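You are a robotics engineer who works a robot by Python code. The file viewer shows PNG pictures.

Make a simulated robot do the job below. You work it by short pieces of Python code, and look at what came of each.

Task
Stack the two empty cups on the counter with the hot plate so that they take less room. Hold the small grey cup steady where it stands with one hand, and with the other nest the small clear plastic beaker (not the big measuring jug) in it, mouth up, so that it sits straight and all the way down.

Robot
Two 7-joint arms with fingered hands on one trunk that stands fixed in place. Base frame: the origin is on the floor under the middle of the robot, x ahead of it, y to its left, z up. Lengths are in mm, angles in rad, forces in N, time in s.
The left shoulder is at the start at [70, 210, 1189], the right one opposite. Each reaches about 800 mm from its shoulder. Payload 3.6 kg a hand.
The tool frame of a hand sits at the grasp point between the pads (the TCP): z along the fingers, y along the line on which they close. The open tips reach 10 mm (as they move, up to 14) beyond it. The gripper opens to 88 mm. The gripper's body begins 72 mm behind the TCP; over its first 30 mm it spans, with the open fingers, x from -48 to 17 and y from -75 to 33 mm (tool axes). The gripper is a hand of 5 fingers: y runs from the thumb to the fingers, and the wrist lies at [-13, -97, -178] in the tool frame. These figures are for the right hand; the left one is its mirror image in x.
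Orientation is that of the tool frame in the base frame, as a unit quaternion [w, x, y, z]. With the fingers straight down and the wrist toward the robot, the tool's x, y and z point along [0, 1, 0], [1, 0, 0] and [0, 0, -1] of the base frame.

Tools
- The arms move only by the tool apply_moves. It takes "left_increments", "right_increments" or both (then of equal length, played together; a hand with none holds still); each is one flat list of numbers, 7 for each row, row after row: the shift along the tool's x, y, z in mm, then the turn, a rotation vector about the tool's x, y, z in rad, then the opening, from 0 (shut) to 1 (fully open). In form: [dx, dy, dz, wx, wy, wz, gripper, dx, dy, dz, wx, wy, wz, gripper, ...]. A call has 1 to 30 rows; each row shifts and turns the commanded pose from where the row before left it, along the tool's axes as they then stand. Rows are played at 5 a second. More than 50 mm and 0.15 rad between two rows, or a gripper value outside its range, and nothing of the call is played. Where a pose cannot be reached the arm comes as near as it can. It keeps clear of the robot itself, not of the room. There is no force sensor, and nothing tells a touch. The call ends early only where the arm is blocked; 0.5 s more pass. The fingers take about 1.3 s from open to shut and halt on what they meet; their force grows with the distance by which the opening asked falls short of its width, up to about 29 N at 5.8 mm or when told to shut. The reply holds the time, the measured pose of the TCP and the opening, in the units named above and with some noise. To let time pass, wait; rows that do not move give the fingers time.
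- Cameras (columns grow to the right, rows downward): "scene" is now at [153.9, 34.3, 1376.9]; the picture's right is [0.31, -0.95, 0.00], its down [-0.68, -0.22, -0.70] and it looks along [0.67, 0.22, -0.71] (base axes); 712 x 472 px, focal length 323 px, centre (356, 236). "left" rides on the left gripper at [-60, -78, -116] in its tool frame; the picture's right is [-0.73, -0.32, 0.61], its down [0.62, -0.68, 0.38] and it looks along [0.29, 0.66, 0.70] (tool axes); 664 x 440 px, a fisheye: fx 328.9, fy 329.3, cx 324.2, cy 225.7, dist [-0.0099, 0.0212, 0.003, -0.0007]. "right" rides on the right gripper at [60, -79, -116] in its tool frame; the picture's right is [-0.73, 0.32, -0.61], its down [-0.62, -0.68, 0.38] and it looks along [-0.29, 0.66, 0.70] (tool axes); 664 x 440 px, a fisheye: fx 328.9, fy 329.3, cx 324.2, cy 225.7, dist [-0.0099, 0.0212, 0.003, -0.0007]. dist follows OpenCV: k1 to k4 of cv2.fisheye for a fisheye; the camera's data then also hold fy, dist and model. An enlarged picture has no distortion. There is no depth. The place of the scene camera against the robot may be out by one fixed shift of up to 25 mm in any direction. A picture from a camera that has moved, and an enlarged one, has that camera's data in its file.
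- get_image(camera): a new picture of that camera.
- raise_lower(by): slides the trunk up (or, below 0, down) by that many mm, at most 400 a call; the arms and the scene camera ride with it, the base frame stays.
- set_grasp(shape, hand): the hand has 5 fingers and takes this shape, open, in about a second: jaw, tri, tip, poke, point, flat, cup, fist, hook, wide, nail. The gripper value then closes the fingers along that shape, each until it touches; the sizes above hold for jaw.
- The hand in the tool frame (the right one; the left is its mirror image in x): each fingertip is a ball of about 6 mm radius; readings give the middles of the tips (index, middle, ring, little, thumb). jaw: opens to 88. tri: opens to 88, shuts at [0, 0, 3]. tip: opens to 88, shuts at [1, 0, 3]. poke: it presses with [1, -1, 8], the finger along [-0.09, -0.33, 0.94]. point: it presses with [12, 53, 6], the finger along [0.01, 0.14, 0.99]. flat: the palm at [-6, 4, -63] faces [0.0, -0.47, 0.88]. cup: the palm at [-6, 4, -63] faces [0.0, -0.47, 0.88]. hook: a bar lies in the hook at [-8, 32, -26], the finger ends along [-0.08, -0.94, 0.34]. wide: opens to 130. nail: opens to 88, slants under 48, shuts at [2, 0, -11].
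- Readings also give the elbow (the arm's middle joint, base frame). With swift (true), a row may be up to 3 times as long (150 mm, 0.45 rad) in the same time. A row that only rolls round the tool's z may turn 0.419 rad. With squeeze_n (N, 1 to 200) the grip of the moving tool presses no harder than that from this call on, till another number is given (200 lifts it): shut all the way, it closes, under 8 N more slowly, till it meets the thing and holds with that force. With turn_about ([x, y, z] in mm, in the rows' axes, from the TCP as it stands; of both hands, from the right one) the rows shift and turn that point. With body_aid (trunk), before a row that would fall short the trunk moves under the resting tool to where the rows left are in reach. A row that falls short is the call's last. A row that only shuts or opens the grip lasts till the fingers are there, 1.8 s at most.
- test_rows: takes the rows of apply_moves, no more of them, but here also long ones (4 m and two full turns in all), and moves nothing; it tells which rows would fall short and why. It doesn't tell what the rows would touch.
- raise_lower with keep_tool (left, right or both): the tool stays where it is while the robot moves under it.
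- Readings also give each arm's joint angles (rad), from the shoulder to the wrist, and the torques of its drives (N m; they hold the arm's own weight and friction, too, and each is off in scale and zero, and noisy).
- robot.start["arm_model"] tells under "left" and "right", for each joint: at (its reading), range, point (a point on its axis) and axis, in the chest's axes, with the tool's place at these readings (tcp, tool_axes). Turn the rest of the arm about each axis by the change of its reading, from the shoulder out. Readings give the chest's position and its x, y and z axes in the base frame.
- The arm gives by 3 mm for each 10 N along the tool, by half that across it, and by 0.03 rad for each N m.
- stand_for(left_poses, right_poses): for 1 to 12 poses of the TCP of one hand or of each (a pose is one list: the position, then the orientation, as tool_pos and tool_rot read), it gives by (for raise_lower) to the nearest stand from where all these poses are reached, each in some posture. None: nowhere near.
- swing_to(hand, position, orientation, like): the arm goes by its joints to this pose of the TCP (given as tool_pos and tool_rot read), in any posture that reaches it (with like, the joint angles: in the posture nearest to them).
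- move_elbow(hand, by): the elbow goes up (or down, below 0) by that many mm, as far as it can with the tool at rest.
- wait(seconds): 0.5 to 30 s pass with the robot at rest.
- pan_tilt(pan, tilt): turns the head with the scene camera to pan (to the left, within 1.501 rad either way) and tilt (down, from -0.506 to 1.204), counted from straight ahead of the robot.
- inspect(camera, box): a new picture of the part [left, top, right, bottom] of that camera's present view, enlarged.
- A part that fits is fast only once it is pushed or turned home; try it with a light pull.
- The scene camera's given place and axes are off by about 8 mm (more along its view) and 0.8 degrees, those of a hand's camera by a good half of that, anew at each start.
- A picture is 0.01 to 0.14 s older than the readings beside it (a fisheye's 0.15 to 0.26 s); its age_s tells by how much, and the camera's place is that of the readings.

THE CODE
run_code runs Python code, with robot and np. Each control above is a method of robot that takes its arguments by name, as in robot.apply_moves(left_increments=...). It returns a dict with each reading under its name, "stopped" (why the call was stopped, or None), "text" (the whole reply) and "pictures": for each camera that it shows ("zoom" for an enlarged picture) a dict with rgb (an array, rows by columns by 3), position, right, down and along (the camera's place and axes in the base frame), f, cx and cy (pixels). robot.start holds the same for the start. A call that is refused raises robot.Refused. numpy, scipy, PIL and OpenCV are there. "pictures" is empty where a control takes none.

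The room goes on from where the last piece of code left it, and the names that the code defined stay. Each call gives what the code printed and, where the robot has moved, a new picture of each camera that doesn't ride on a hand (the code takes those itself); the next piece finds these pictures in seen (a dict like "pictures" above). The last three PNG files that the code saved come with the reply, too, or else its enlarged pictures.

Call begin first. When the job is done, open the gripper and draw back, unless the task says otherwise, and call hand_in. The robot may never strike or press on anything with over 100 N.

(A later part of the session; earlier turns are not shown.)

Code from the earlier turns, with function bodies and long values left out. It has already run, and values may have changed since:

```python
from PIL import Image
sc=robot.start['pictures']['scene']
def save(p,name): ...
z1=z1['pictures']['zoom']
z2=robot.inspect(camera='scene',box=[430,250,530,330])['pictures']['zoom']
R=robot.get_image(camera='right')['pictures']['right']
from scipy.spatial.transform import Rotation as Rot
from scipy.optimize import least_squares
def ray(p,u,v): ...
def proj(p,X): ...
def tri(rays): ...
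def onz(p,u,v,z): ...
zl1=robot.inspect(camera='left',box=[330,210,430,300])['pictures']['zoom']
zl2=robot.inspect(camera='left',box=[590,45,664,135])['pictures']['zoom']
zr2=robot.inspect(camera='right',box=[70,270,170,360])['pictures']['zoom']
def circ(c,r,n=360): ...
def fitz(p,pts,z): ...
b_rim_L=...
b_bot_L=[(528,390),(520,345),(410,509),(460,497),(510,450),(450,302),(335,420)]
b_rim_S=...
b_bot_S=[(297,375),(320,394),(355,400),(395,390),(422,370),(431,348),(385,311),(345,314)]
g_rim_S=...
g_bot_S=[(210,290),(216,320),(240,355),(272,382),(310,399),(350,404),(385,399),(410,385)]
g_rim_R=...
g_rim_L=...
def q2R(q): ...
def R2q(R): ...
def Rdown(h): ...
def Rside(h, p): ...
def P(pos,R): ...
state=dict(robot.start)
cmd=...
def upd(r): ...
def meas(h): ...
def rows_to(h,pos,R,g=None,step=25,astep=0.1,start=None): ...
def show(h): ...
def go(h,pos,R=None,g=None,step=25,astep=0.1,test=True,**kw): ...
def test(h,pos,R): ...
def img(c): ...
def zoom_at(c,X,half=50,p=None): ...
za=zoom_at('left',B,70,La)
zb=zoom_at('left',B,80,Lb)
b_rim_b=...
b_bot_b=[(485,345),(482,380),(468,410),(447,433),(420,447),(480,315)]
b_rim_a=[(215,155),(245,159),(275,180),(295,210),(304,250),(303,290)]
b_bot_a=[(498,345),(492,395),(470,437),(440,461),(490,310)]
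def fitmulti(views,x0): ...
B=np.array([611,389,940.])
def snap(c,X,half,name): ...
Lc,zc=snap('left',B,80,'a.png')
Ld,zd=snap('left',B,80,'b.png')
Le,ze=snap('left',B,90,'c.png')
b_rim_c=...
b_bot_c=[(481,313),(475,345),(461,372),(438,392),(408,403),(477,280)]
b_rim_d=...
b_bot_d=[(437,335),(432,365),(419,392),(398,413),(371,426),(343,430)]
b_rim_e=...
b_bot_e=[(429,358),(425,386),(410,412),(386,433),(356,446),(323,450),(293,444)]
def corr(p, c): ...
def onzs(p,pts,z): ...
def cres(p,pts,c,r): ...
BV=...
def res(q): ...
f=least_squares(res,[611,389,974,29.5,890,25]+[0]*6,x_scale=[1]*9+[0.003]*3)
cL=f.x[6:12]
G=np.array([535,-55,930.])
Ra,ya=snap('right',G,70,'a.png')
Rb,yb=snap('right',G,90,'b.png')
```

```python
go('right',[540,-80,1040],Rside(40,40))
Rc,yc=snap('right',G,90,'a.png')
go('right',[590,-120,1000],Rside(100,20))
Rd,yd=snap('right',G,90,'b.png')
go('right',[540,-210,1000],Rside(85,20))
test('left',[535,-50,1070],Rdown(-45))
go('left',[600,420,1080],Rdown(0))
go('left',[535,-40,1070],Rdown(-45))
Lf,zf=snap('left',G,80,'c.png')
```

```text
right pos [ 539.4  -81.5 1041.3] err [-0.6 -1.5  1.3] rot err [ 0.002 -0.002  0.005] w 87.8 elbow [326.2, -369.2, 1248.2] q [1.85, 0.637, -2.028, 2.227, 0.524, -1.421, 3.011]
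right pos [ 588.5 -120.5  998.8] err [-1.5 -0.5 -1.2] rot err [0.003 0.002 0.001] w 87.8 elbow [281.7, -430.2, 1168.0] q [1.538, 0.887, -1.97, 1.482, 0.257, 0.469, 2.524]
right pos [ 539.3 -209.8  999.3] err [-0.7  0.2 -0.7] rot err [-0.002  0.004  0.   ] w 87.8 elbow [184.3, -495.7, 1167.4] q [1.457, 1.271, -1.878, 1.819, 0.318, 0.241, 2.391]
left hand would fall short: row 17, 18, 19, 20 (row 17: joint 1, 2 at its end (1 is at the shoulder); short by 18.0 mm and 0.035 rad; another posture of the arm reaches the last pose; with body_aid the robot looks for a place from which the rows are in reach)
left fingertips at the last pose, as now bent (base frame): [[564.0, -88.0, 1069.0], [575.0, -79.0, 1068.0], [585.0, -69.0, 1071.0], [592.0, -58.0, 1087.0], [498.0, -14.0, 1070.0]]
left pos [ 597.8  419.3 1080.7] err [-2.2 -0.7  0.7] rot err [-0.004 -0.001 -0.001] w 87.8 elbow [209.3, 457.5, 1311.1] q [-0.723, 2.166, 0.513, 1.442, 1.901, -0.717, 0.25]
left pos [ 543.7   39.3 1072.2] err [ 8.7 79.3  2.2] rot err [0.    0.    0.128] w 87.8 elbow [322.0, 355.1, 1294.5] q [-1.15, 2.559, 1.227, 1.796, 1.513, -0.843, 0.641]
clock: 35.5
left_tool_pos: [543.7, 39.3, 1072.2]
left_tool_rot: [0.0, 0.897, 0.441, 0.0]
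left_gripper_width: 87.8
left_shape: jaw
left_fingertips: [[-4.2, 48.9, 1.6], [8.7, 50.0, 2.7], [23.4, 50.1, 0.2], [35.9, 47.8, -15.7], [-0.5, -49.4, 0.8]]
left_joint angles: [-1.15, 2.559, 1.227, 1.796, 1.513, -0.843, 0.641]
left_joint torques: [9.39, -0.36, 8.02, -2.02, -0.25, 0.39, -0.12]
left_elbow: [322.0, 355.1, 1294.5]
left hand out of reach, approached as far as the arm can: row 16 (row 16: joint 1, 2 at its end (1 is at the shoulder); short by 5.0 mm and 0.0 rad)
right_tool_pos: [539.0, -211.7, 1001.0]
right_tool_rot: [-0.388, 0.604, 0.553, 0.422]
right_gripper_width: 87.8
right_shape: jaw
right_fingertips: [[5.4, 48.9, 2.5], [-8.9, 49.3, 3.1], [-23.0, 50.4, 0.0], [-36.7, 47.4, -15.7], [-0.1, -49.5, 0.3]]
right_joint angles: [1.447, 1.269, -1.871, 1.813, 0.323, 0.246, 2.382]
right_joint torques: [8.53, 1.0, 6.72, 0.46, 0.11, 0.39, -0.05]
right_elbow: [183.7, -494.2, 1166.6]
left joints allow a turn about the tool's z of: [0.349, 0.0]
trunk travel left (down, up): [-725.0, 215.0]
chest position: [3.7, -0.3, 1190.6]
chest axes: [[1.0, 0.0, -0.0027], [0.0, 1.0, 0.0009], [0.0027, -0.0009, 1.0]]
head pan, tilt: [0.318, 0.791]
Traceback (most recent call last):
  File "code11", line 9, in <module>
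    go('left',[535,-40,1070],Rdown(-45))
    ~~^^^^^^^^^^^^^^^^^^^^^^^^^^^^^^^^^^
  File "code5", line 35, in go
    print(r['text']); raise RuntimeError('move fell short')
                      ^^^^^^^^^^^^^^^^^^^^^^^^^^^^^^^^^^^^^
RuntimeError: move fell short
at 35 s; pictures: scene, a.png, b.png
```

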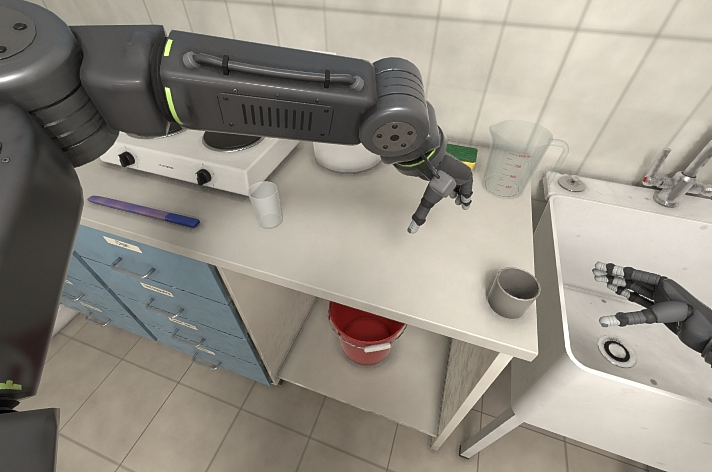

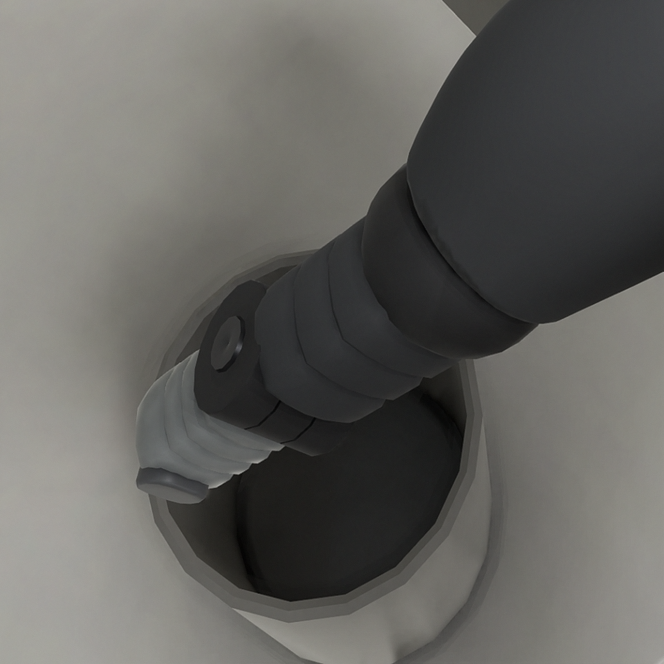

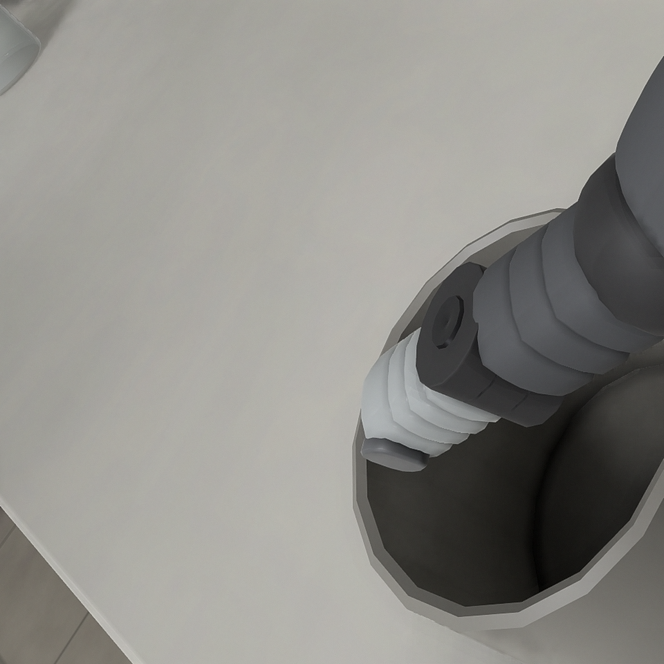

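```python
cmd['left']=meas('left')
s1=img('scene')
z3=robot.inspect(camera='scene',box=[465,250,565,330])['pictures']['zoom']; save(z3,'a.png')
Re,ye=snap('right',np.array([530,-100,930.]),80,'b.png')
Lf,zf=snap('left',np.array([530,-100,930.]),80,'c.png')
print(z3['position'],z2['position'])
g_rim_a=[(197,288),(200,248),(214,202),(241,163),(279,131),(320,112),(362,104),(402,108),(437,122),(466,143),(484,170),(491,200),(494,235),(487,275),(462,312),(427,347),(381,374),(330,388),(283,384),(238,362),(210,329)]
g_rim_b=[(170,315),(175,275),(189,234),(211,196),(240,165),(275,139),(310,123),(345,116),(376,119),(401,133),(419,160),(427,195),(421,235),(178,347),(201,374),(238,386),(275,383)]
g_bot_a=[(300,440),(330,453),(370,457),(410,451),(440,438)]
g_rim_c=[(150,505),(160,535),(186,571),(234,608),(290,622),(350,613),(404,584),(448,535),(475,478),(482,420),(474,365),(230,277),(275,256)]
g_rim_d=[(353,455),(354,505),(372,565),(410,607),(463,629),(525,624),(590,588),(645,533),(400,322),(430,280),(470,243),(512,219),(555,208)]
for z in (950,955,960,965):
    print(z,fitz(zr2,g_rim_R,z),fitz(ya,g_rim_a,z),fitz(yb,g_rim_b,z),fitz(yc,g_rim_c,z),fitz(yd,g_rim_d,z))
```

```text
[ 154.5   32.  1378. ] [ 153.9   34.3 1376.9]
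950 (array([538.1, -54.4,  35.3]), 0.27) (array([537.8, -50. ,  35.4]), 0.45) (array([539.8, -44.9,  36.1]), 0.25) (array([538.6, -54.9,  35.7]), 0.13) (array([ 555. , -102.1,   36.6]), 0.21)
955 (array([537.4, -54.5,  34.9]), 0.27) (array([536. , -52. ,  34.8]), 0.44) (array([537.1, -49.4,  35.1]), 0.24) (array([536.6, -54.9,  34.9]), 0.13) (array([ 554.1, -106.2,   35.4]), 0.2)
960 (array([536.7, -54.6,  34.5]), 0.26) (array([534.2, -54. ,  34.2]), 0.43) (array([534.3, -54. ,  34. ]), 0.24) (array([534.5, -54.8,  34. ]), 0.13) (array([ 553.2, -110.3,   34.1]), 0.2)
965 (array([536. , -54.8,  34.1]), 0.26) (array([532.4, -56. ,  33.5]), 0.42) (array([531.5, -58.6,  33. ]), 0.23) (array([532.5, -54.8,  33.2]), 0.12) (array([ 552.3, -114.3,   32.9]), 0.19)
at 36 s; pictures: scene, a.png, b.png, c.png
```

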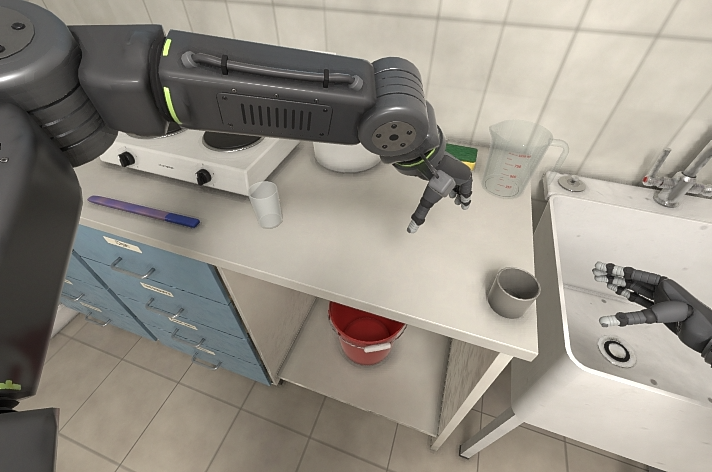

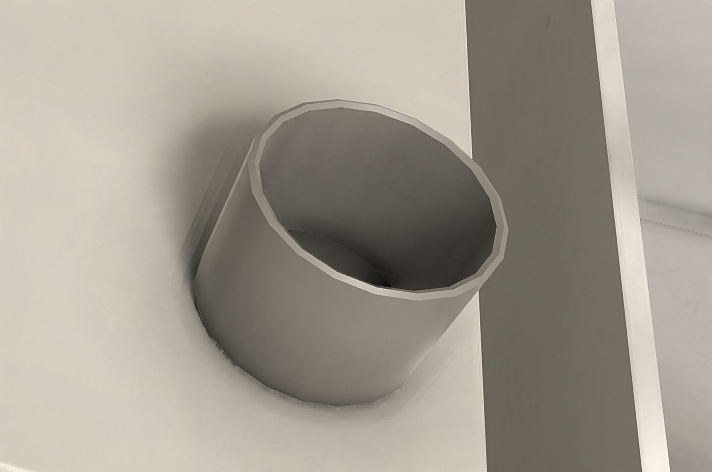

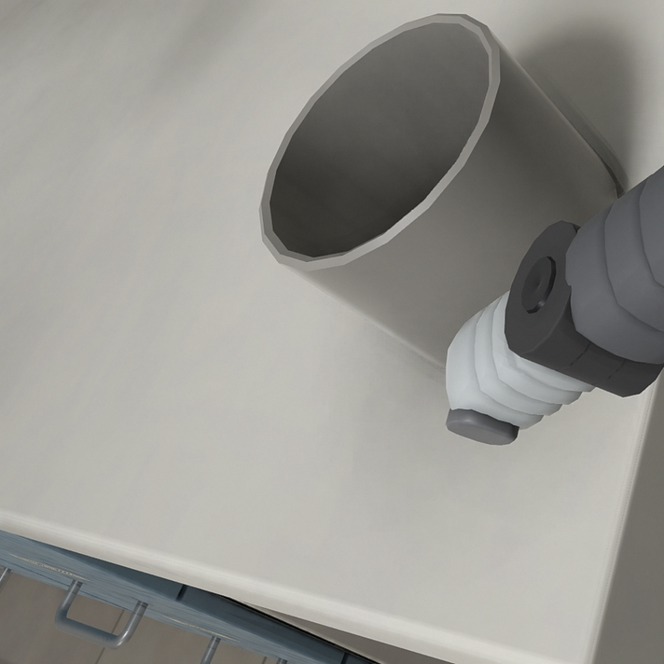

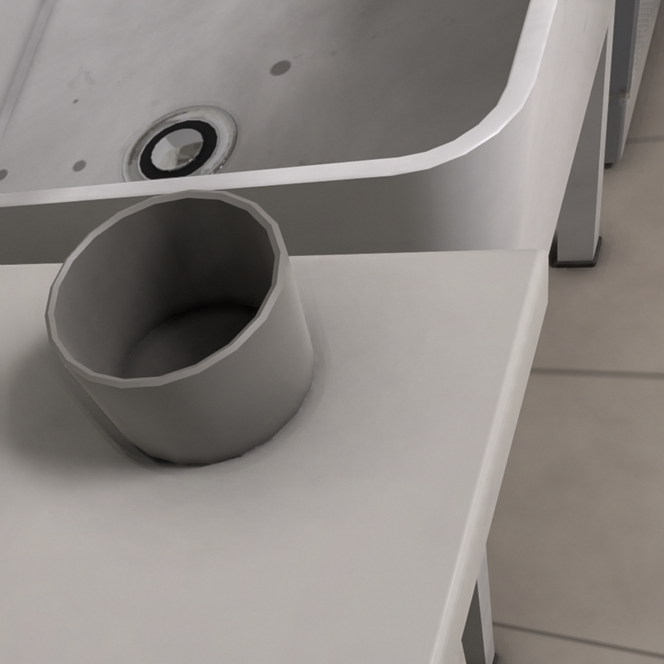

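```python
g_rim_e=[(260,208),(267,172),(286,133),(313,96),(345,62),(379,36),(411,19),(441,13),(467,15),(487,26),(499,48),(500,82),(489,125),(467,170),(434,212),(394,244),(350,263),(311,270),(279,262),(262,238)]
g_rim_f=[(45,315),(50,288),(62,262),(87,232),(118,210),(152,196),(190,190),(225,193),(256,204),(276,225),(284,252),(281,283),(268,318),(240,348),(204,372),(162,385),(122,388),(86,381),(61,362),(48,338)]
g_bot_f=[(314,365),(308,395),(292,420),(270,441),(240,456),(205,464),(175,463),(150,455)]
g_rim_S2=[(249,168),(257,136),(278,114),(306,102),(339,99),(376,105),(413,118),(448,139),(478,167),(499,198),(509,229),(504,258),(486,283),(455,297),(417,300),(374,293),(331,278),(292,252),(265,222),(251,193)]
g_bot_S2=[(195,297),(203,325),(228,358),(262,384),(300,401),(340,407),(375,402),(398,390)]
def res(q):
    G0=[q[0],q[1],q[4]];G1=[q[2],q[3],q[4]];r=q[5];zc_=q[6];rb=q[7]
    cR=q[8:14];cl=q[14:20];Bq=q[20:25];cS=q[25:31]
    out=[]
    for p,pts in ((zr2,g_rim_R),(ya,g_rim_a),(yb,g_rim_b),(yc,g_rim_c)): out+=list(cres(corr(p,cR),pts,G0,r)/1.2)
    for p,pts in ((yd,g_rim_d),(ye,g_rim_e)): out+=list(cres(corr(p,cR),pts,G1,r)/1.2)
    out+=list(cres(corr(ya,cR),g_bot_a,[q[0],q[1],zc_],rb)/1.2)
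    out+=list(cres(corr(zf,cl),g_rim_f,G1,r)/1.2)+list(cres(corr(zf,cl),g_bot_f,[q[2],q[3],zc_],rb)/1.2)
    out+=list(cres(corr(zl2,cl),g_rim_L,G0,r)/4)
    for p,rim,bot in BV:
        pp=corr(p,cl)
        out+=list(cres(pp,rim,[Bq[0],Bq[1],Bq[2]],Bq[3])/1.2)+list(cres(pp,bot,[Bq[0],Bq[1],zc_],Bq[4])/1.2)
    out+=list(cres(corr(z1,cS),b_rim_S,Bq[:3],Bq[3])/1.5)+list(cres(corr(z1,cS),b_bot_S[:6],[Bq[0],Bq[1],zc_],Bq[4])/1.5)
    out+=list(cres(corr(z2,cS),g_rim_S,G0,r)/1.5)+list(cres(corr(z2,cS),g_bot_S,[q[0],q[1],zc_],rb)/1.5)
    out+=list(cres(corr(z3,cS),g_rim_S2,G1,r)/1.5)+list(cres(corr(z3,cS),g_bot_S2,[q[2],q[3],zc_],rb)/1.5)
    return out+list(cR[:3]/3)+list(cR[3:]/0.006)+list(cl[:3]/3)+list(cl[3:]/0.006)+list(cS[:3]/14)+list(cS[3:]/0.01)
x0=[534,-54,553,-110,960,34,891,33]+[0]*6+list(cL)+[605,390.5,975,29.7,25.5]+[0]*6
f=least_squares(res,x0,x_scale='jac')
np.set_printoptions(suppress=True,linewidth=160)
sd=np.sqrt(np.diag(np.linalg.inv(f.jac.T@f.jac)))
print(np.round(f.x[:8],1),np.round(sd[:8],1));print('cR',np.round(f.x[8:14],3));print('cL',np.round(f.x[14:20],3));print('B',np.round(f.x[20:25],1),np.round(sd[20:25],1));print('cS',np.round(f.x[25:],3),np.std(f.fun))
cR=f.x[8:14];cL=f.x[14:20];cS=f.x[25:31];sol=f.x.copy()
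zr=f.x[4]
for n,p,c,pts in (('zr2',zr2,cR,g_rim_R),('ya',ya,cR,g_rim_a),('yb',yb,cR,g_rim_b),('yc',yc,cR,g_rim_c),('z2',z2,cS,g_rim_S),('yd',yd,cR,g_rim_d),('ye',ye,cR,g_rim_e),('zf',zf,cL,g_rim_f),('z3',z3,cS,g_rim_S2)): print(n,fitz(corr(p,c),pts,zr))
s_=corr(sc,cS)
for n,uv in dict(cornerFR=(538,353),front1=(220,258),front2=(400,313),backR=(530,165),plateFR=(248,195),sinkFL=(570,358)).items(): print(n,np.round(onz(s_,*uv,sol[6])))
```

```text
[ 534.8  -54.8  554.4 -110.2  960.5   34.2  902.4   32.4] [0.5 0.5 0.5 0.5 0.9 0.1 1.3 0.5]
cR [ 0.481 -2.242 -0.019 -0.005 -0.003 -0.007]
cL [ -5.662  -0.878 -12.155  -0.002   0.002   0.009]
B [605.1 390.2 985.4  29.9  25.8] [0.4 0.3 1.2 0.1 0.4]
cS [ -2.914 -21.022   1.701  -0.004  -0.006  -0.016] 0.50327969417473
zr2 (array([535.4, -55.1,  34.5]), 0.26)
ya (array([534.2, -54.3,  34.1]), 0.42)
yb (array([534.8, -54.5,  34. ]), 0.22)
yc (array([534.8, -55.8,  34.1]), 0.12)
z2 (array([535. , -54.7,  34.3]), 0.32)
yd (array([ 554.3, -110.7,   34.2]), 0.22)
ye (array([ 554.3, -110.1,   34.5]), 0.65)
zf (array([ 554.7, -110. ,   34.1]), 0.42)
z3 (array([ 554. , -110.4,   34.2]), 0.31)
cornerFR [ 473. -157.  902.]
front1 [473. 429. 902.]
front2 [471.  64. 902.]
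backR [1032. -161.  902.]
plateFR [664. 486. 902.]
sinkFL [ 481. -204.  902.]
at 36 s; pictures: none, as the robot has not moved
```

```python
def plane(p,a,b):
    o,d1=ray(p,*a);_,d2=ray(p,*b);n=np.cross(d1,d2);return o,n/np.linalg.norm(n)
def line2(pl1,pl2,xs):
    for x in xs:
        A=np.array([pl1[1],pl2[1],[1,0,0]]);b=[pl1[1]@pl1[0],pl2[1]@pl2[0],x];print(np.round(np.linalg.solve(A,b),1))
print('sink rim');line2(plane(corr(z3,cS),(592,0),(645,470)),plane(corr(zf,cL),(0,208),(400,173)),[500,560,620])
line2(plane(corr(z3,cS),(592,0),(645,470)),plane(corr(R,cR),(301,212),(205,390)),[500,560,620])
print('counter edge');line2(plane(corr(z3,cS),(464,0),(486,470)),plane(corr(zf,cL),(0,265),(535,250)),[500,560,620])
line2(plane(corr(z3,cS),(464,0),(486,470)),plane(corr(ye,cR),(662,400),(598,660)),[500,560,620])
print(state['right_joint angles'])
Rg=Rside(85,25)
G0=np.array([534.8,-54.8]);G1=np.array([554.4,-110.2])
fw=np.array([np.cos(np.radians(85)),np.sin(np.radians(85)),0])
T1=np.r_[G1,943]+4*fw; T0=np.r_[G0,943]+4*fw
pre=T1-80*Rg[:,2]
print(pre,T1,T0)
rows=rows_to('right',pre,Rg)+rows_to('right',T1,Rg,start=(pre,Rg))+rows_to('right',T0,Rg,start=(T1,Rg))
print(robot.test_rows(right_increments=rows)['text'])
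zz=robot.inspect(camera='scene',box=[560,220,712,360])['pictures']['zoom'];save(zz,'a.png')
zz=robot.inspect(camera='scene',box=[370,100,510,250])['pictures']['zoom'];save(zz,'b.png')
save(Lf,'c.png')
```

```text
sink rim
[ 500.  -225.1  855. ]
[ 560.  -225.5  854.2]
[ 620.  -225.9  853.5]
[ 500.  -224.5  856. ]
[ 560.  -223.6  858.1]
[ 620.  -222.6  860.2]
counter edge
[ 500.  -162.5  894.7]
[ 560.  -162.1  896.1]
[ 620.  -161.7  897.5]
[ 500.  -161.7  896.7]
[ 560.  -162.2  895.9]
[ 620.  -162.6  895.1]
[1.447, 1.269, -1.871, 1.813, 0.323, 0.246, 2.382]
[ 548.4294287  -178.44394219  976.80946094] [ 554.74862297 -106.21522121  943.        ] [535.14862297 -50.81522121 943.        ]
every row is in reach
right fingertips at the last pose, as now bent (base frame): [[584.0, -51.0, 946.0], [584.0, -56.0, 933.0], [583.0, -64.0, 922.0], [580.0, -84.0, 917.0], [485.0, -45.0, 942.0]]
at 36 s; pictures: scene, a.png, b.png, c.png
```

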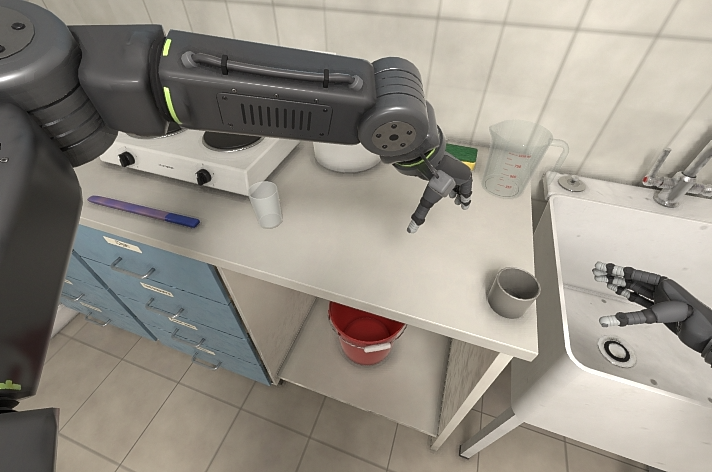

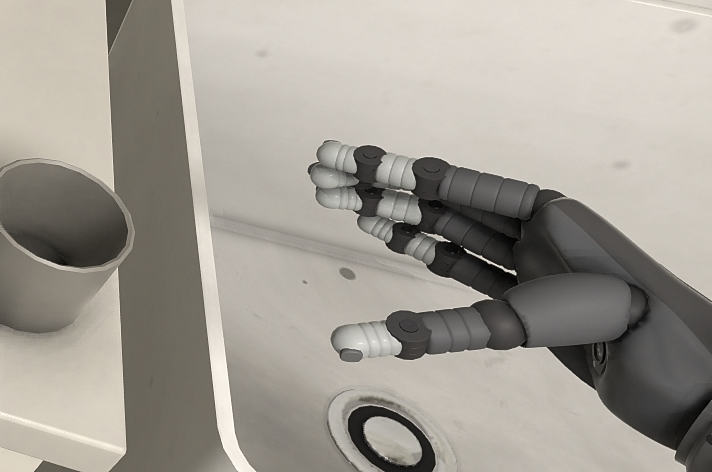

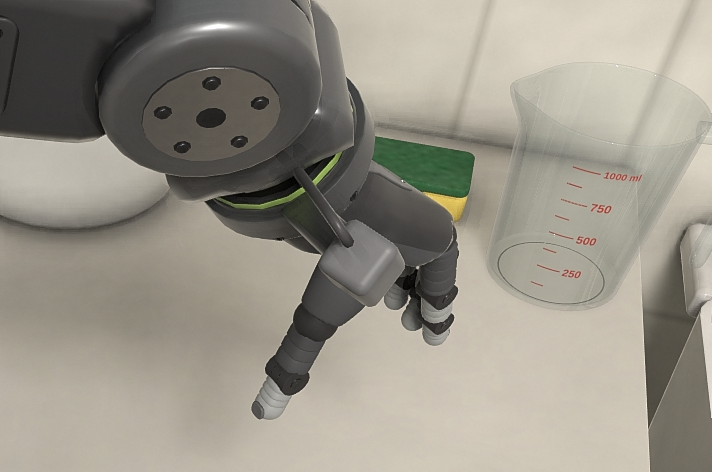

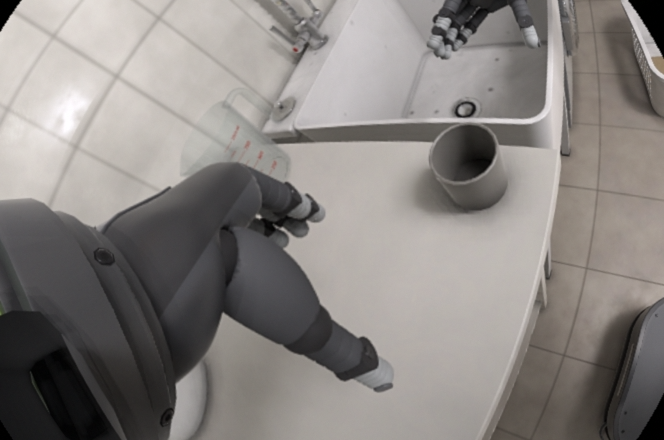

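```python
go('right',pre,Rg,step=10,astep=0.04)
def tips(h):
    p,Rm=meas(h); return np.array(state[h+'_fingertips'])@Rm.T+p
from PIL import ImageDraw
def overlay(p,c,name,circles=(),pts=()):
    im=Image.fromarray(p['rgb']).copy(); d=ImageDraw.Draw(im); pp=corr(p,c)
    for cc,r in circles:
        for u,v in proj(pp,circ(cc,r,60)): d.ellipse([u-1,v-1,u+1,v+1],fill=(255,0,0))
    if len(pts):
        for u,v in proj(pp,np.array(pts)): d.ellipse([u-2,v-2,u+2,v+2],fill=(0,255,0))
    im.save(name)
def look(c,X,half,name,circles=(),pts=None):
    r=upd(robot.get_image(camera=c)); p=r['pictures'][c]; cc={'left':cL,'right':cR,'scene':cS}[c]
    u,v=proj(corr(p,cc),X)[0]; H,W=p['rgb'].shape[:2]
    u=min(max(u,half),W-half); v=min(max(v,half),H-half)
    z=robot.inspect(camera=c,box=[int(u-half),int(v-half),int(u+half),int(v+half)])['pictures']['zoom']
    overlay(z,cc,name,circles,np.vstack([tips('left'),tips('right')]) if pts is None else pts); return z
robot.wait(seconds=0.5)
C=[(np.r_[G1,960.5],34.2),(np.r_[G1,902],32.4)]
v1=look('left',np.r_[G1+[0,-30],950],100,'a.png',C)
v2=look('right',np.r_[G1,950],130,'b.png',C)
v3=look('scene',np.r_[G1+[0,-30],950],60,'c.png',C)
```

```text
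right pos [ 547.4 -178.6  976.5] err [-1.  -0.2 -0.3] rot err [ 0.003 -0.002  0.004] w 87.8 elbow [208.6, -481.6, 1154.3] q [1.393, 1.178, -1.833, 1.822, 0.325, 0.11, 2.321]
at 39 s; pictures: scene, a.png, b.png, c.png
```

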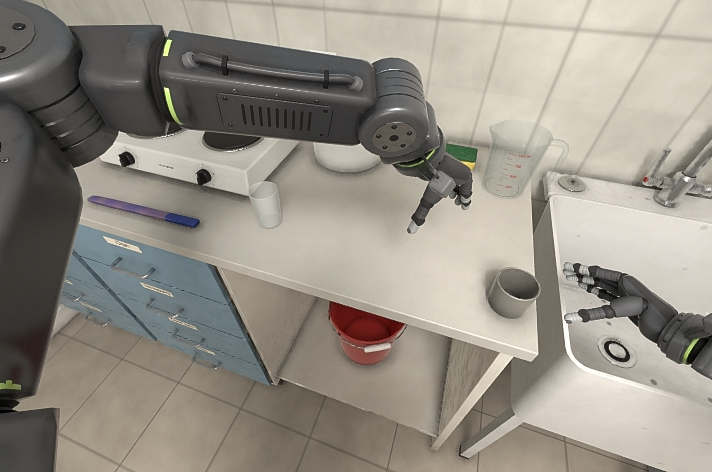

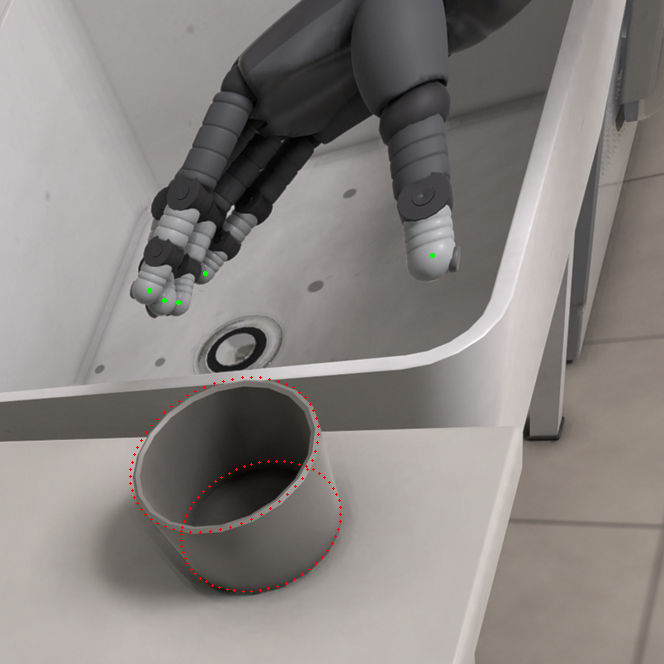

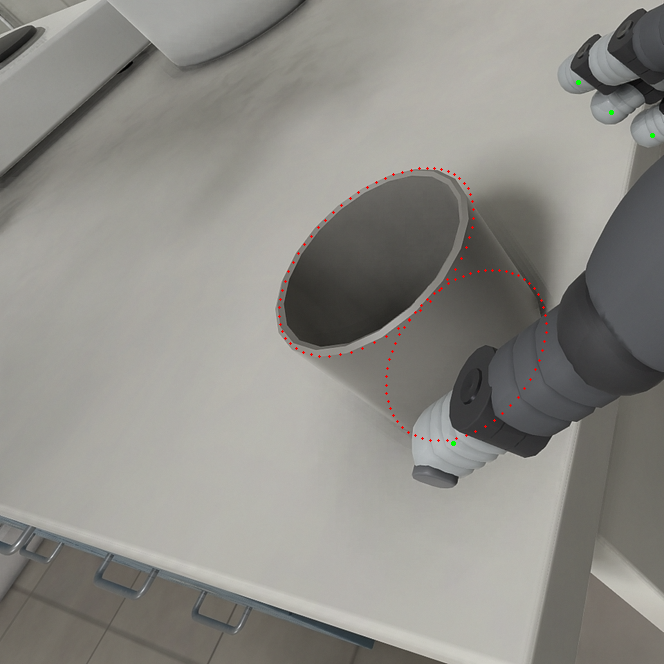

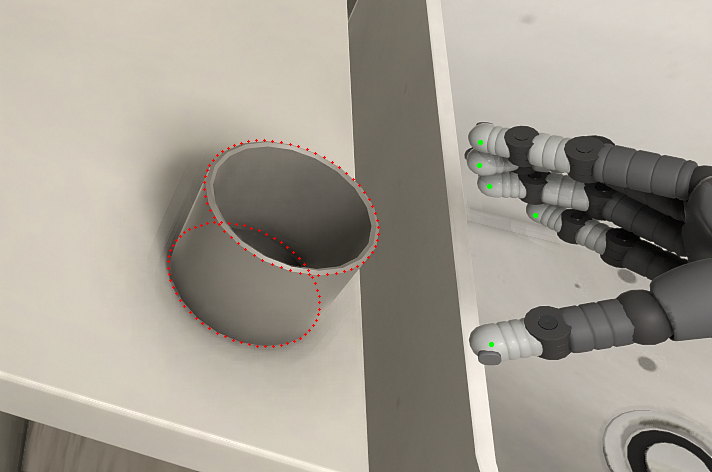

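```python
go('right',T1-25*Rg[:,2],Rg,step=8)
go('right',T1+[0.5,0,0],Rg,step=5)
robot.wait(seconds=0.5)
v1=look('left',np.r_[G1+[0,-10],940],90,'a.png',C)
v2=look('right',np.r_[G1,950],130,'b.png',C)
v3=look('scene',np.r_[G1+[0,-20],950],60,'c.png',C)
print(tips('right'))
```

```text
right pos [ 552.5 -128.4  952. ] err [-0.3  0.4 -1.6] rot err [ 0.003 -0.002  0.004] w 87.8 elbow [231.0, -464.3, 1120.2] q [1.154, 1.061, -1.599, 1.819, 0.332, -0.023, 2.238]
right pos [ 555.1 -104.5  943. ] err [-0.1  1.7  0. ] rot err [ 0.003 -0.002  0.004] w 87.8 elbow [238.1, -450.7, 1101.5] q [1.079, 0.997, -1.527, 1.803, 0.311, -0.075, 2.22]
[[ 604.20023807 -104.05745783  946.94851591]
 [ 604.16961459 -109.53705757  933.72040006]
 [ 604.55995926 -118.33698581  922.22958225]
 [ 599.9133637  -138.02077506  916.38684398]
 [ 505.792303   -100.14099821  942.68358216]]
at 44 s; pictures: scene, a.png, b.png, c.png
```

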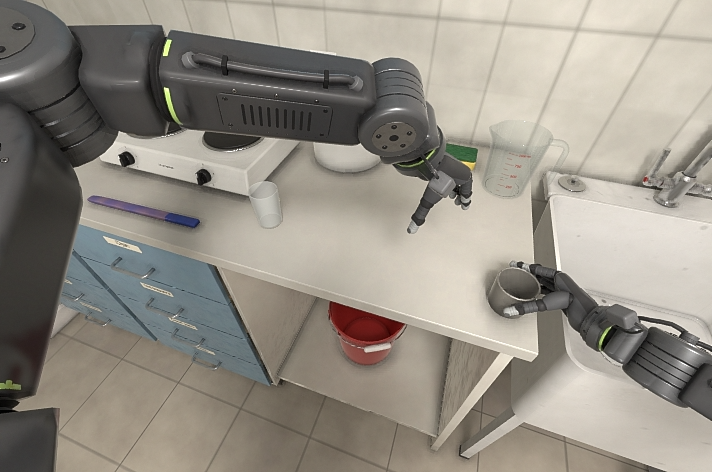

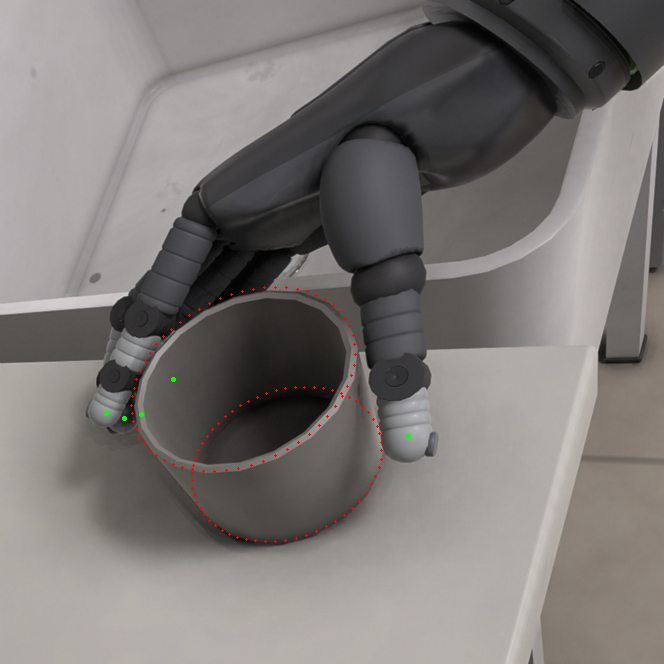

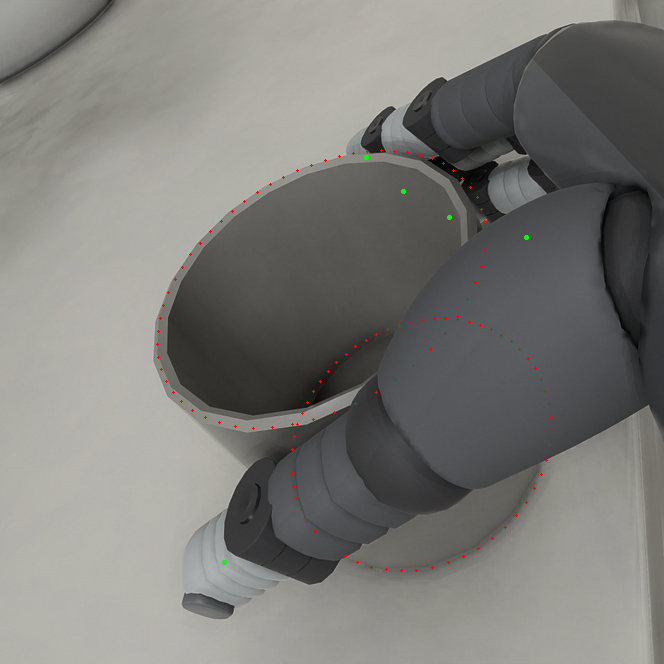

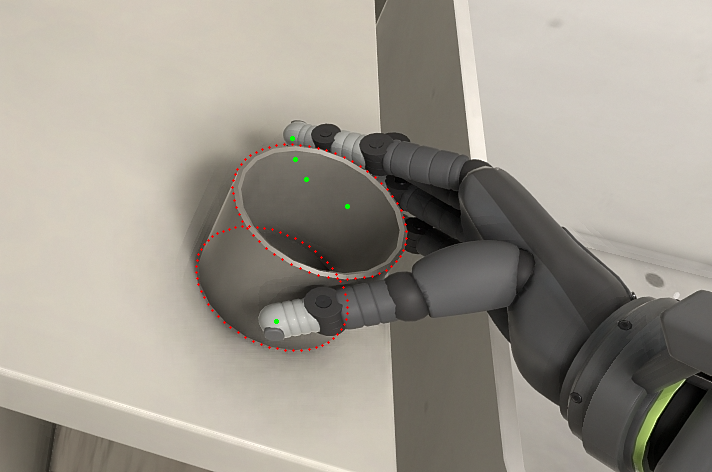

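```python
go('right',T1+[0,-2.5,0],Rg,step=5)
go('right',cmd['right'][0],Rg,g=0.0,squeeze_n=7)
upd(robot.wait(seconds=1.0)); show('right')
print(state['right_fingertips'])
v1=look('left',np.r_[G1+[0,-10],940],90,'a.png',C)
v2=look('right',np.r_[G1,950],130,'b.png',C)
v3=look('scene',np.r_[G1+[0,-20],950],60,'c.png',C)
print(tips('right'))
```

```text
right pos [ 554.2 -107.5  943.2] err [-0.5  1.2  0.2] rot err [ 0.003 -0.002  0.004] w 87.8 elbow [238.7, -452.8, 1102.4] q [1.08, 1.002, -1.531, 1.805, 0.314, -0.07, 2.218]
right pos [ 554.1 -107.5  943.3] err [-0.6  1.2  0.3] rot err [ 0.003 -0.002  0.004] w 59.7 elbow [238.7, -452.8, 1102.4] q [1.08, 1.002, -1.531, 1.805, 0.314, -0.07, 2.218]
right pos [ 554.2 -107.5  943.3] err [-0.5  1.2  0.3] rot err [ 0.003 -0.002  0.004] w 59.3 elbow [238.7, -452.8, 1102.4] q [1.082, 1.002, -1.531, 1.805, 0.314, -0.07, 2.218]
[[5.0, 36.8, 3.7], [-9.2, 35.7, 2.9], [-23.2, 36.1, -0.1], [-36.3, 33.8, -9.9], [0.2, -37.2, 1.6]]
[[ 591.32101313 -105.13042759  946.35704285]
 [ 589.69177429 -111.70894452  933.80480418]
 [ 589.39553844 -120.31817068  922.36131392]
 [ 585.91808413 -134.47406356  914.58583913]
 [ 517.25888305 -102.86599257  942.73444399]]
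at 47 s; pictures: scene, a.png, b.png, c.png
```

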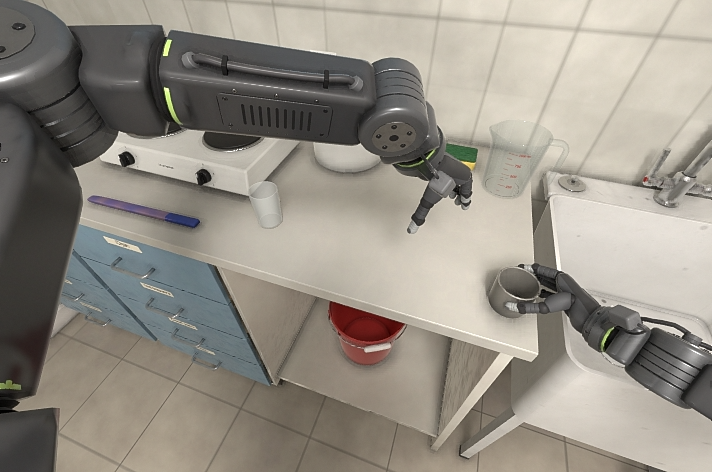

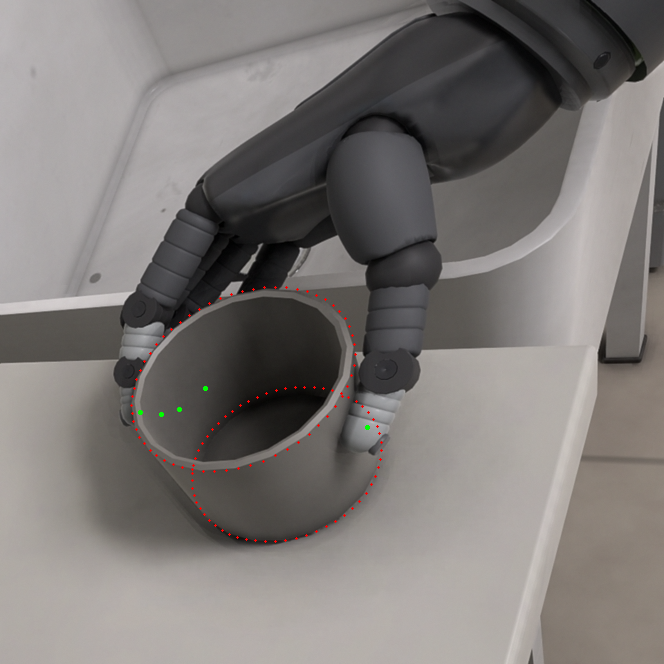

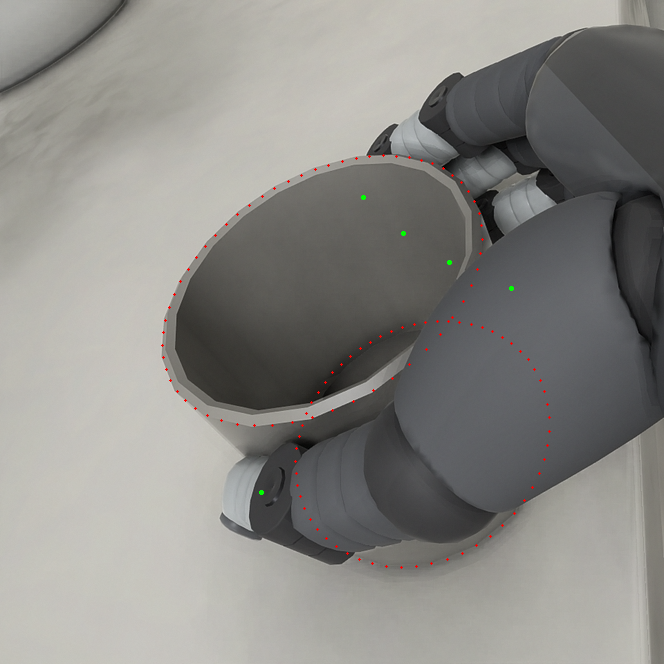

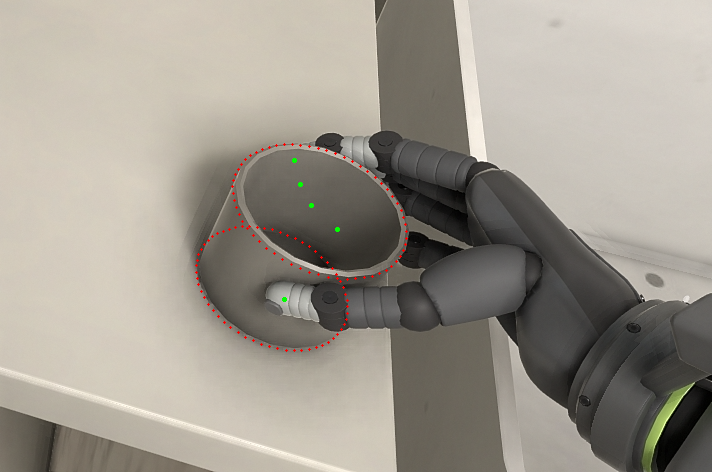

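```python
d=np.r_[G0-G1,0.5]
go('right',cmd['right'][0]+d,Rg,step=5)
upd(robot.wait(seconds=0.7)); show('right')
C=[(np.r_[G0,960.5],34.2),(np.r_[G0,902],32.4)]
v1=look('left',np.r_[G0+[0,-10],940],100,'a.png',C)
v2=look('right',np.r_[G0,950],130,'b.png',C)
v3=robot.inspect(camera='scene',box=[430,250,530,330])['pictures']['zoom']; overlay(v3,cS,'c.png',C)
print(state['right_fingertips'])
```

```text
right pos [534.8 -52.3 944.4] err [-0.3  1.   0.9] rot err [ 0.003 -0.002  0.004] w 59.3 elbow [244.7, -436.8, 1071.5] q [0.951, 0.909, -1.393, 1.899, 0.248, -0.257, 2.211]
right pos [534.7 -52.3 944.3] err [-0.4  1.   0.8] rot err [ 0.003 -0.002  0.004] w 59.3 elbow [244.7, -436.8, 1071.5] q [0.949, 0.909, -1.393, 1.897, 0.248, -0.255, 2.211]
[[5.0, 36.8, 3.7], [-9.2, 35.7, 2.9], [-23.2, 36.1, -0.1], [-36.5, 34.7, -9.3], [0.2, -37.2, 1.6]]
at 50 s; pictures: scene, a.png, b.png, c.png
```

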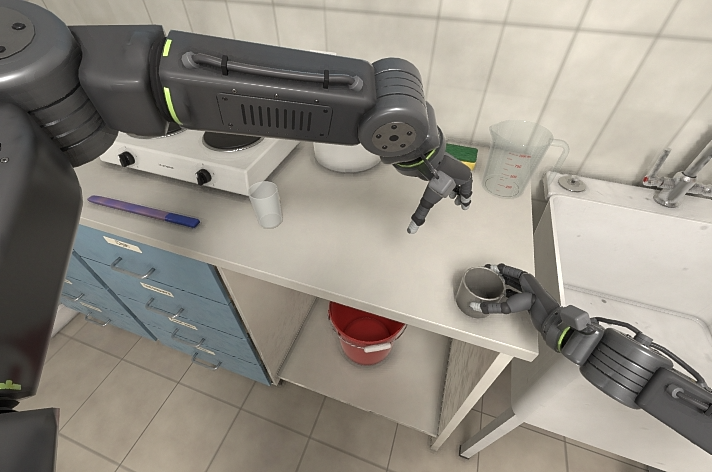

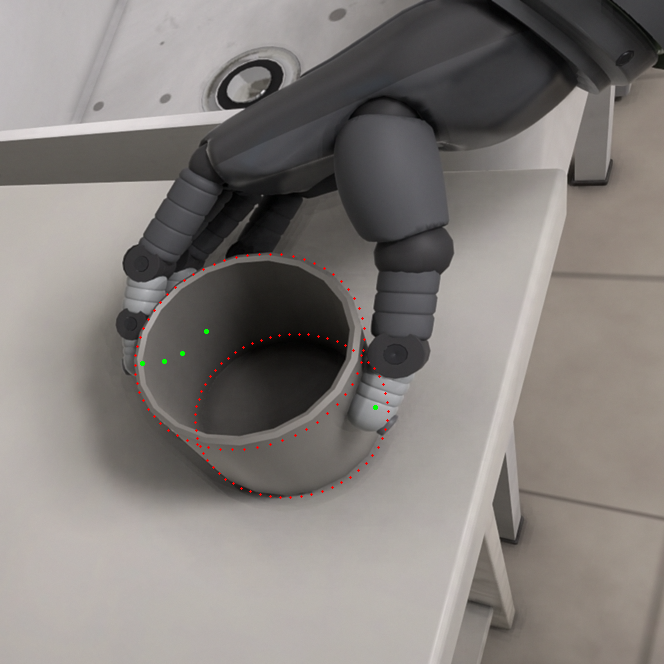

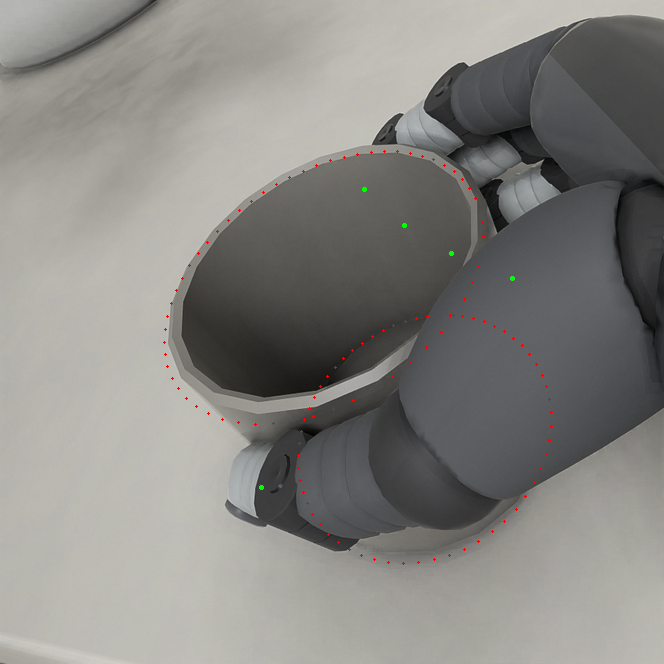

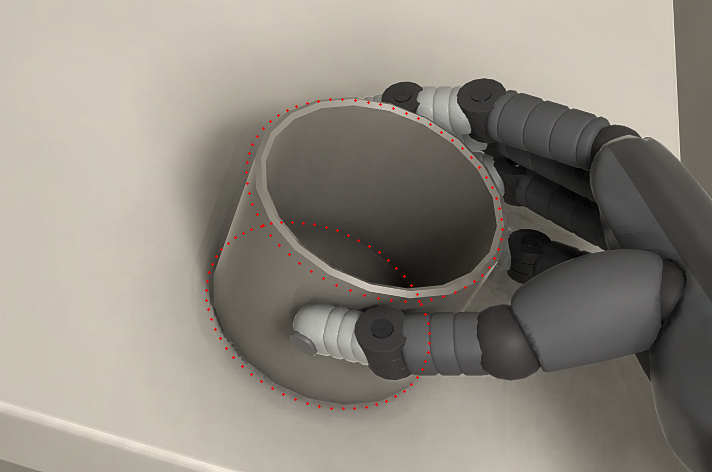

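```python
go('right',cmd['right'][0]+[0,0,-1],Rg)
go('right',cmd['right'][0],Rg,g=1.0)
upd(robot.wait(seconds=0.7))
v3=robot.inspect(camera='scene',box=[430,250,530,330])['pictures']['zoom']; overlay(v3,cS,'c.png',C)
def Rtilt(h,t): # left hand: y at heading h, wrist leaning to the hand's +x side by t deg
    return Rdown(h)@Rot.from_rotvec([0,-np.radians(t),0]).as_matrix()
print(np.round(Rtilt(0,25),2))
Bxy=np.array([605.1,390.2])
def chain(h,wps,step=45,astep=0.14):
    rows=[];st=cmd[h]
    for p,R_ in wps:
        rows+=rows_to(h,p,R_,start=st,step=step,astep=astep); st=(np.array(p,float),R_)
    return rows
for hb,hg,t in ((0,0,25),(0,-10,25),(0,10,25),(0,0,15)):
    rows=chain('left',[(np.r_[Bxy,1060],Rtilt(hb,t)),(np.r_[Bxy,973],Rtilt(hb,t)),(np.r_[Bxy,1080],Rtilt(hb,t)),(np.r_[G0,1070],Rtilt(hg,t)),(np.r_[G0,985],Rtilt(hg,t))],step=100,astep=0.3)
    print(hb,hg,t,len(rows)//7,robot.test_rows(left_increments=rows)['text'])
```

```text
right pos [534.7 -52.1 944.1] err [-0.4  1.2  1.6] rot err [ 0.003 -0.002  0.004] w 59.3 elbow [244.0, -436.7, 1070.7] q [0.949, 0.908, -1.391, 1.897, 0.246, -0.255, 2.211]
right pos [535.  -51.7 942.9] err [-0.1  1.6  0.4] rot err [ 0.003 -0.002  0.004] w 87.8 elbow [245.8, -434.3, 1069.5] q [0.948, 0.908, -1.391, 1.897, 0.246, -0.255, 2.211]
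[[ 0.    1.    0.  ]
 [ 0.91  0.   -0.42]
 [-0.42  0.   -0.91]]
0 0 25 13 left hand would fall short: row 12, 13 (row 12: joint 1, 2 at its end (1 is at the shoulder); short by 66.0 mm and 0.0 rad; another posture of the arm reaches the last pose; with body_aid the robot looks for a place from which the rows are in reach)
left fingertips at the last pose, as now bent (base frame): [[584.0, -61.0, 986.0], [585.0, -48.0, 980.0], [585.0, -34.0, 976.0], [583.0, -16.0, 985.0], [485.0, -56.0, 985.0]]
0 -10 25 13 left hand would fall short: row 12, 13 (row 12: joint 1, 2 at its end (1 is at the shoulder); short by 58.0 mm and 0.017 rad; another posture of the arm reaches the last pose; with body_aid the robot looks for a place from which the rows are in reach)
left fingertips at the last pose, as now bent (base frame): [[582.0, -69.0, 986.0], [585.0, -57.0, 980.0], [588.0, -43.0, 976.0], [589.0, -25.0, 985.0], [486.0, -47.0, 985.0]]
0 10 25 13 left hand would fall short: row 12, 13 (row 12: joint 1, 2 at its end (1 is at the shoulder); short by 77.0 mm and 0.035 rad; another posture of the arm reaches the last pose; with body_aid the robot looks for a place from which the rows are in reach)
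left fingertips at the last pose, as now bent (base frame): [[584.0, -52.0, 986.0], [583.0, -40.0, 979.0], [581.0, -26.0, 976.0], [575.0, -8.0, 985.0], [486.0, -65.0, 985.0]]
0 0 15 13 left hand would fall short: row 11, 12, 13 (row 11: joint 1, 2 at its end (1 is at the shoulder); short by 4.0 mm and 0.0 rad; another posture of the arm reaches the last pose; with body_aid the robot looks for a place from which the rows are in reach)
left fingertips at the last pose, as now bent (base frame): [[584.0, -61.0, 985.0], [585.0, -47.0, 981.0], [585.0, -33.0, 980.0], [583.0, -16.0, 992.0], [485.0, -56.0, 985.0]]
at 53 s; pictures: scene, c.png
```

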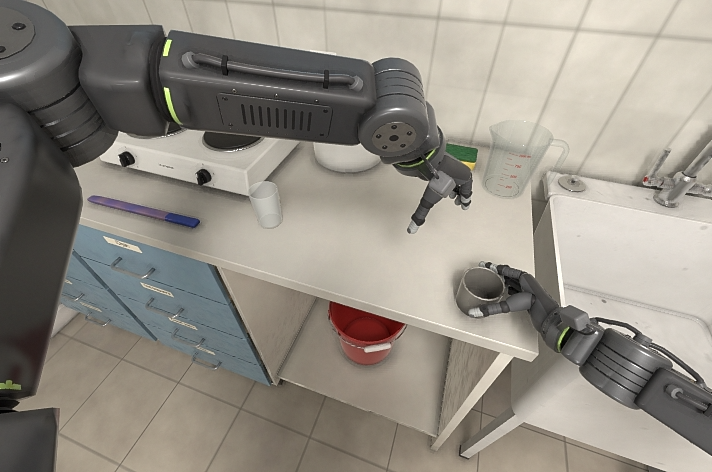

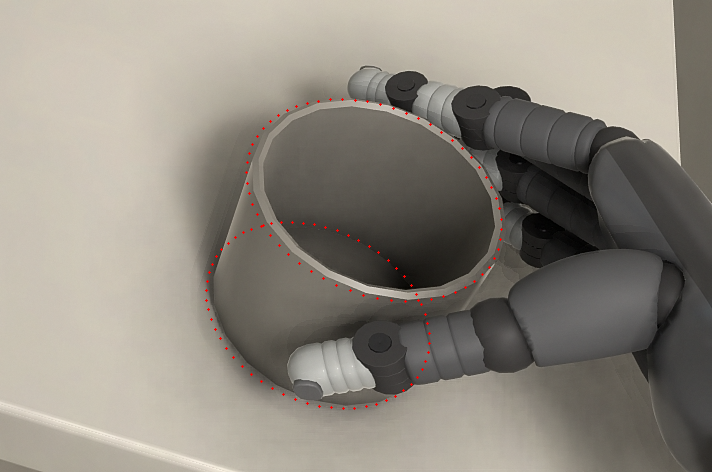

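```python
AM=robot.start['arm_model']
def fk(h,q,full=False):
    m=AM[h];Rr=np.eye(3);t=np.zeros(3);pts=[]
    for i in range(7):
        a=np.array(m['axis'][i]);a/=np.linalg.norm(a);p=np.array(m['point'][i])
        pts.append(Rr@p+t)
        Ri=Rot.from_rotvec(a*(q[i]-m['at'][i])).as_matrix()
        t=t+Rr@(p-Ri@p);Rr=Rr@Ri
    Cp=np.array(state['chest position']);Ca=np.array(state['chest axes']).T
    pos=Cp+Ca@(Rr@np.array(m['tcp'])+t);Ro=Ca@Rr@np.array(m['tool_axes']).T
    if full: return pos,Ro,np.array([Cp+Ca@p for p in pts])
    return pos,Ro
print(fk('left',state['left_joint angles'])[0],state['left_tool_pos'])
def ik(h,pos,R_,q0,w=0.5):
    rg=np.array(AM[h]['range']);q0=np.clip(q0,rg[:,0]+0.02,rg[:,1]-0.02)
    def r(q):
        p,Ro=fk(h,q);return np.r_[p-pos,200*Rot.from_matrix(Ro@R_.T).as_rotvec(),w*(q-q0)]
    f=least_squares(r,q0,bounds=(rg[:,0],rg[:,1]));return f.x,np.linalg.norm(f.fun[:6])
qn=np.array([1.4,0.8,-1.6,1.8,1.3,-0.8,1.0])
for nm,p,R_ in (('hi',[480,330,1180],Rtilt(0,25)),('aboveB',np.r_[Bxy,1060],Rtilt(0,25)),('B',np.r_[Bxy,973],Rtilt(0,25)),('aboveG',np.r_[G0,1070],Rtilt(0,25)),('G',np.r_[G0,980],Rtilt(0,25))):
    q,e=ik('left',np.array(p,float),R_,qn);print(nm,np.round(q,2),round(e,2),np.round(fk('left',q,True)[2][[3,5]]).tolist())
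rows=chain('left',[([540,250,1120],Rtilt(-10,10)),([480,330,1180],Rtilt(0,25))]);print(robot.test_rows(left_increments=rows)['text'])
```

```text
[ 541.85578722   37.99927354 1072.13035147] [543.3, 37.9, 1072.4]
hi [ 1.74  1.44 -1.27  1.87  1.77 -1.24  0.62] 0.0 [[136.0, 509.0, 1209.0], [383.0, 417.0, 1336.0]]
aboveB [ 1.46  1.17 -1.32  1.29  1.81 -1.01  0.18] 0.0 [[218.0, 480.0, 1180.0], [508.0, 477.0, 1216.0]]
B [ 1.27  1.15 -1.32  1.27  1.85 -0.82  0.09] 0.0 [[216.0, 478.0, 1152.0], [508.0, 477.0, 1129.0]]
aboveG [ 1.61  0.44 -1.5   1.84  1.01 -1.18  1.66] 0.0 [[361.0, 313.0, 1204.0], [438.0, 32.0, 1226.0]]
G [ 1.39  0.44 -1.53  1.83  0.77 -1.12  1.68] 0.0 [[357.0, 313.0, 1138.0], [438.0, 32.0, 1136.0]]
every row is in reach
left fingertips at the last pose, as now bent (base frame): [[528.0, 324.0, 1181.0], [529.0, 336.0, 1175.0], [529.0, 350.0, 1171.0], [527.0, 368.0, 1180.0], [429.0, 328.0, 1180.0]]
at 53 s; pictures: scene
```

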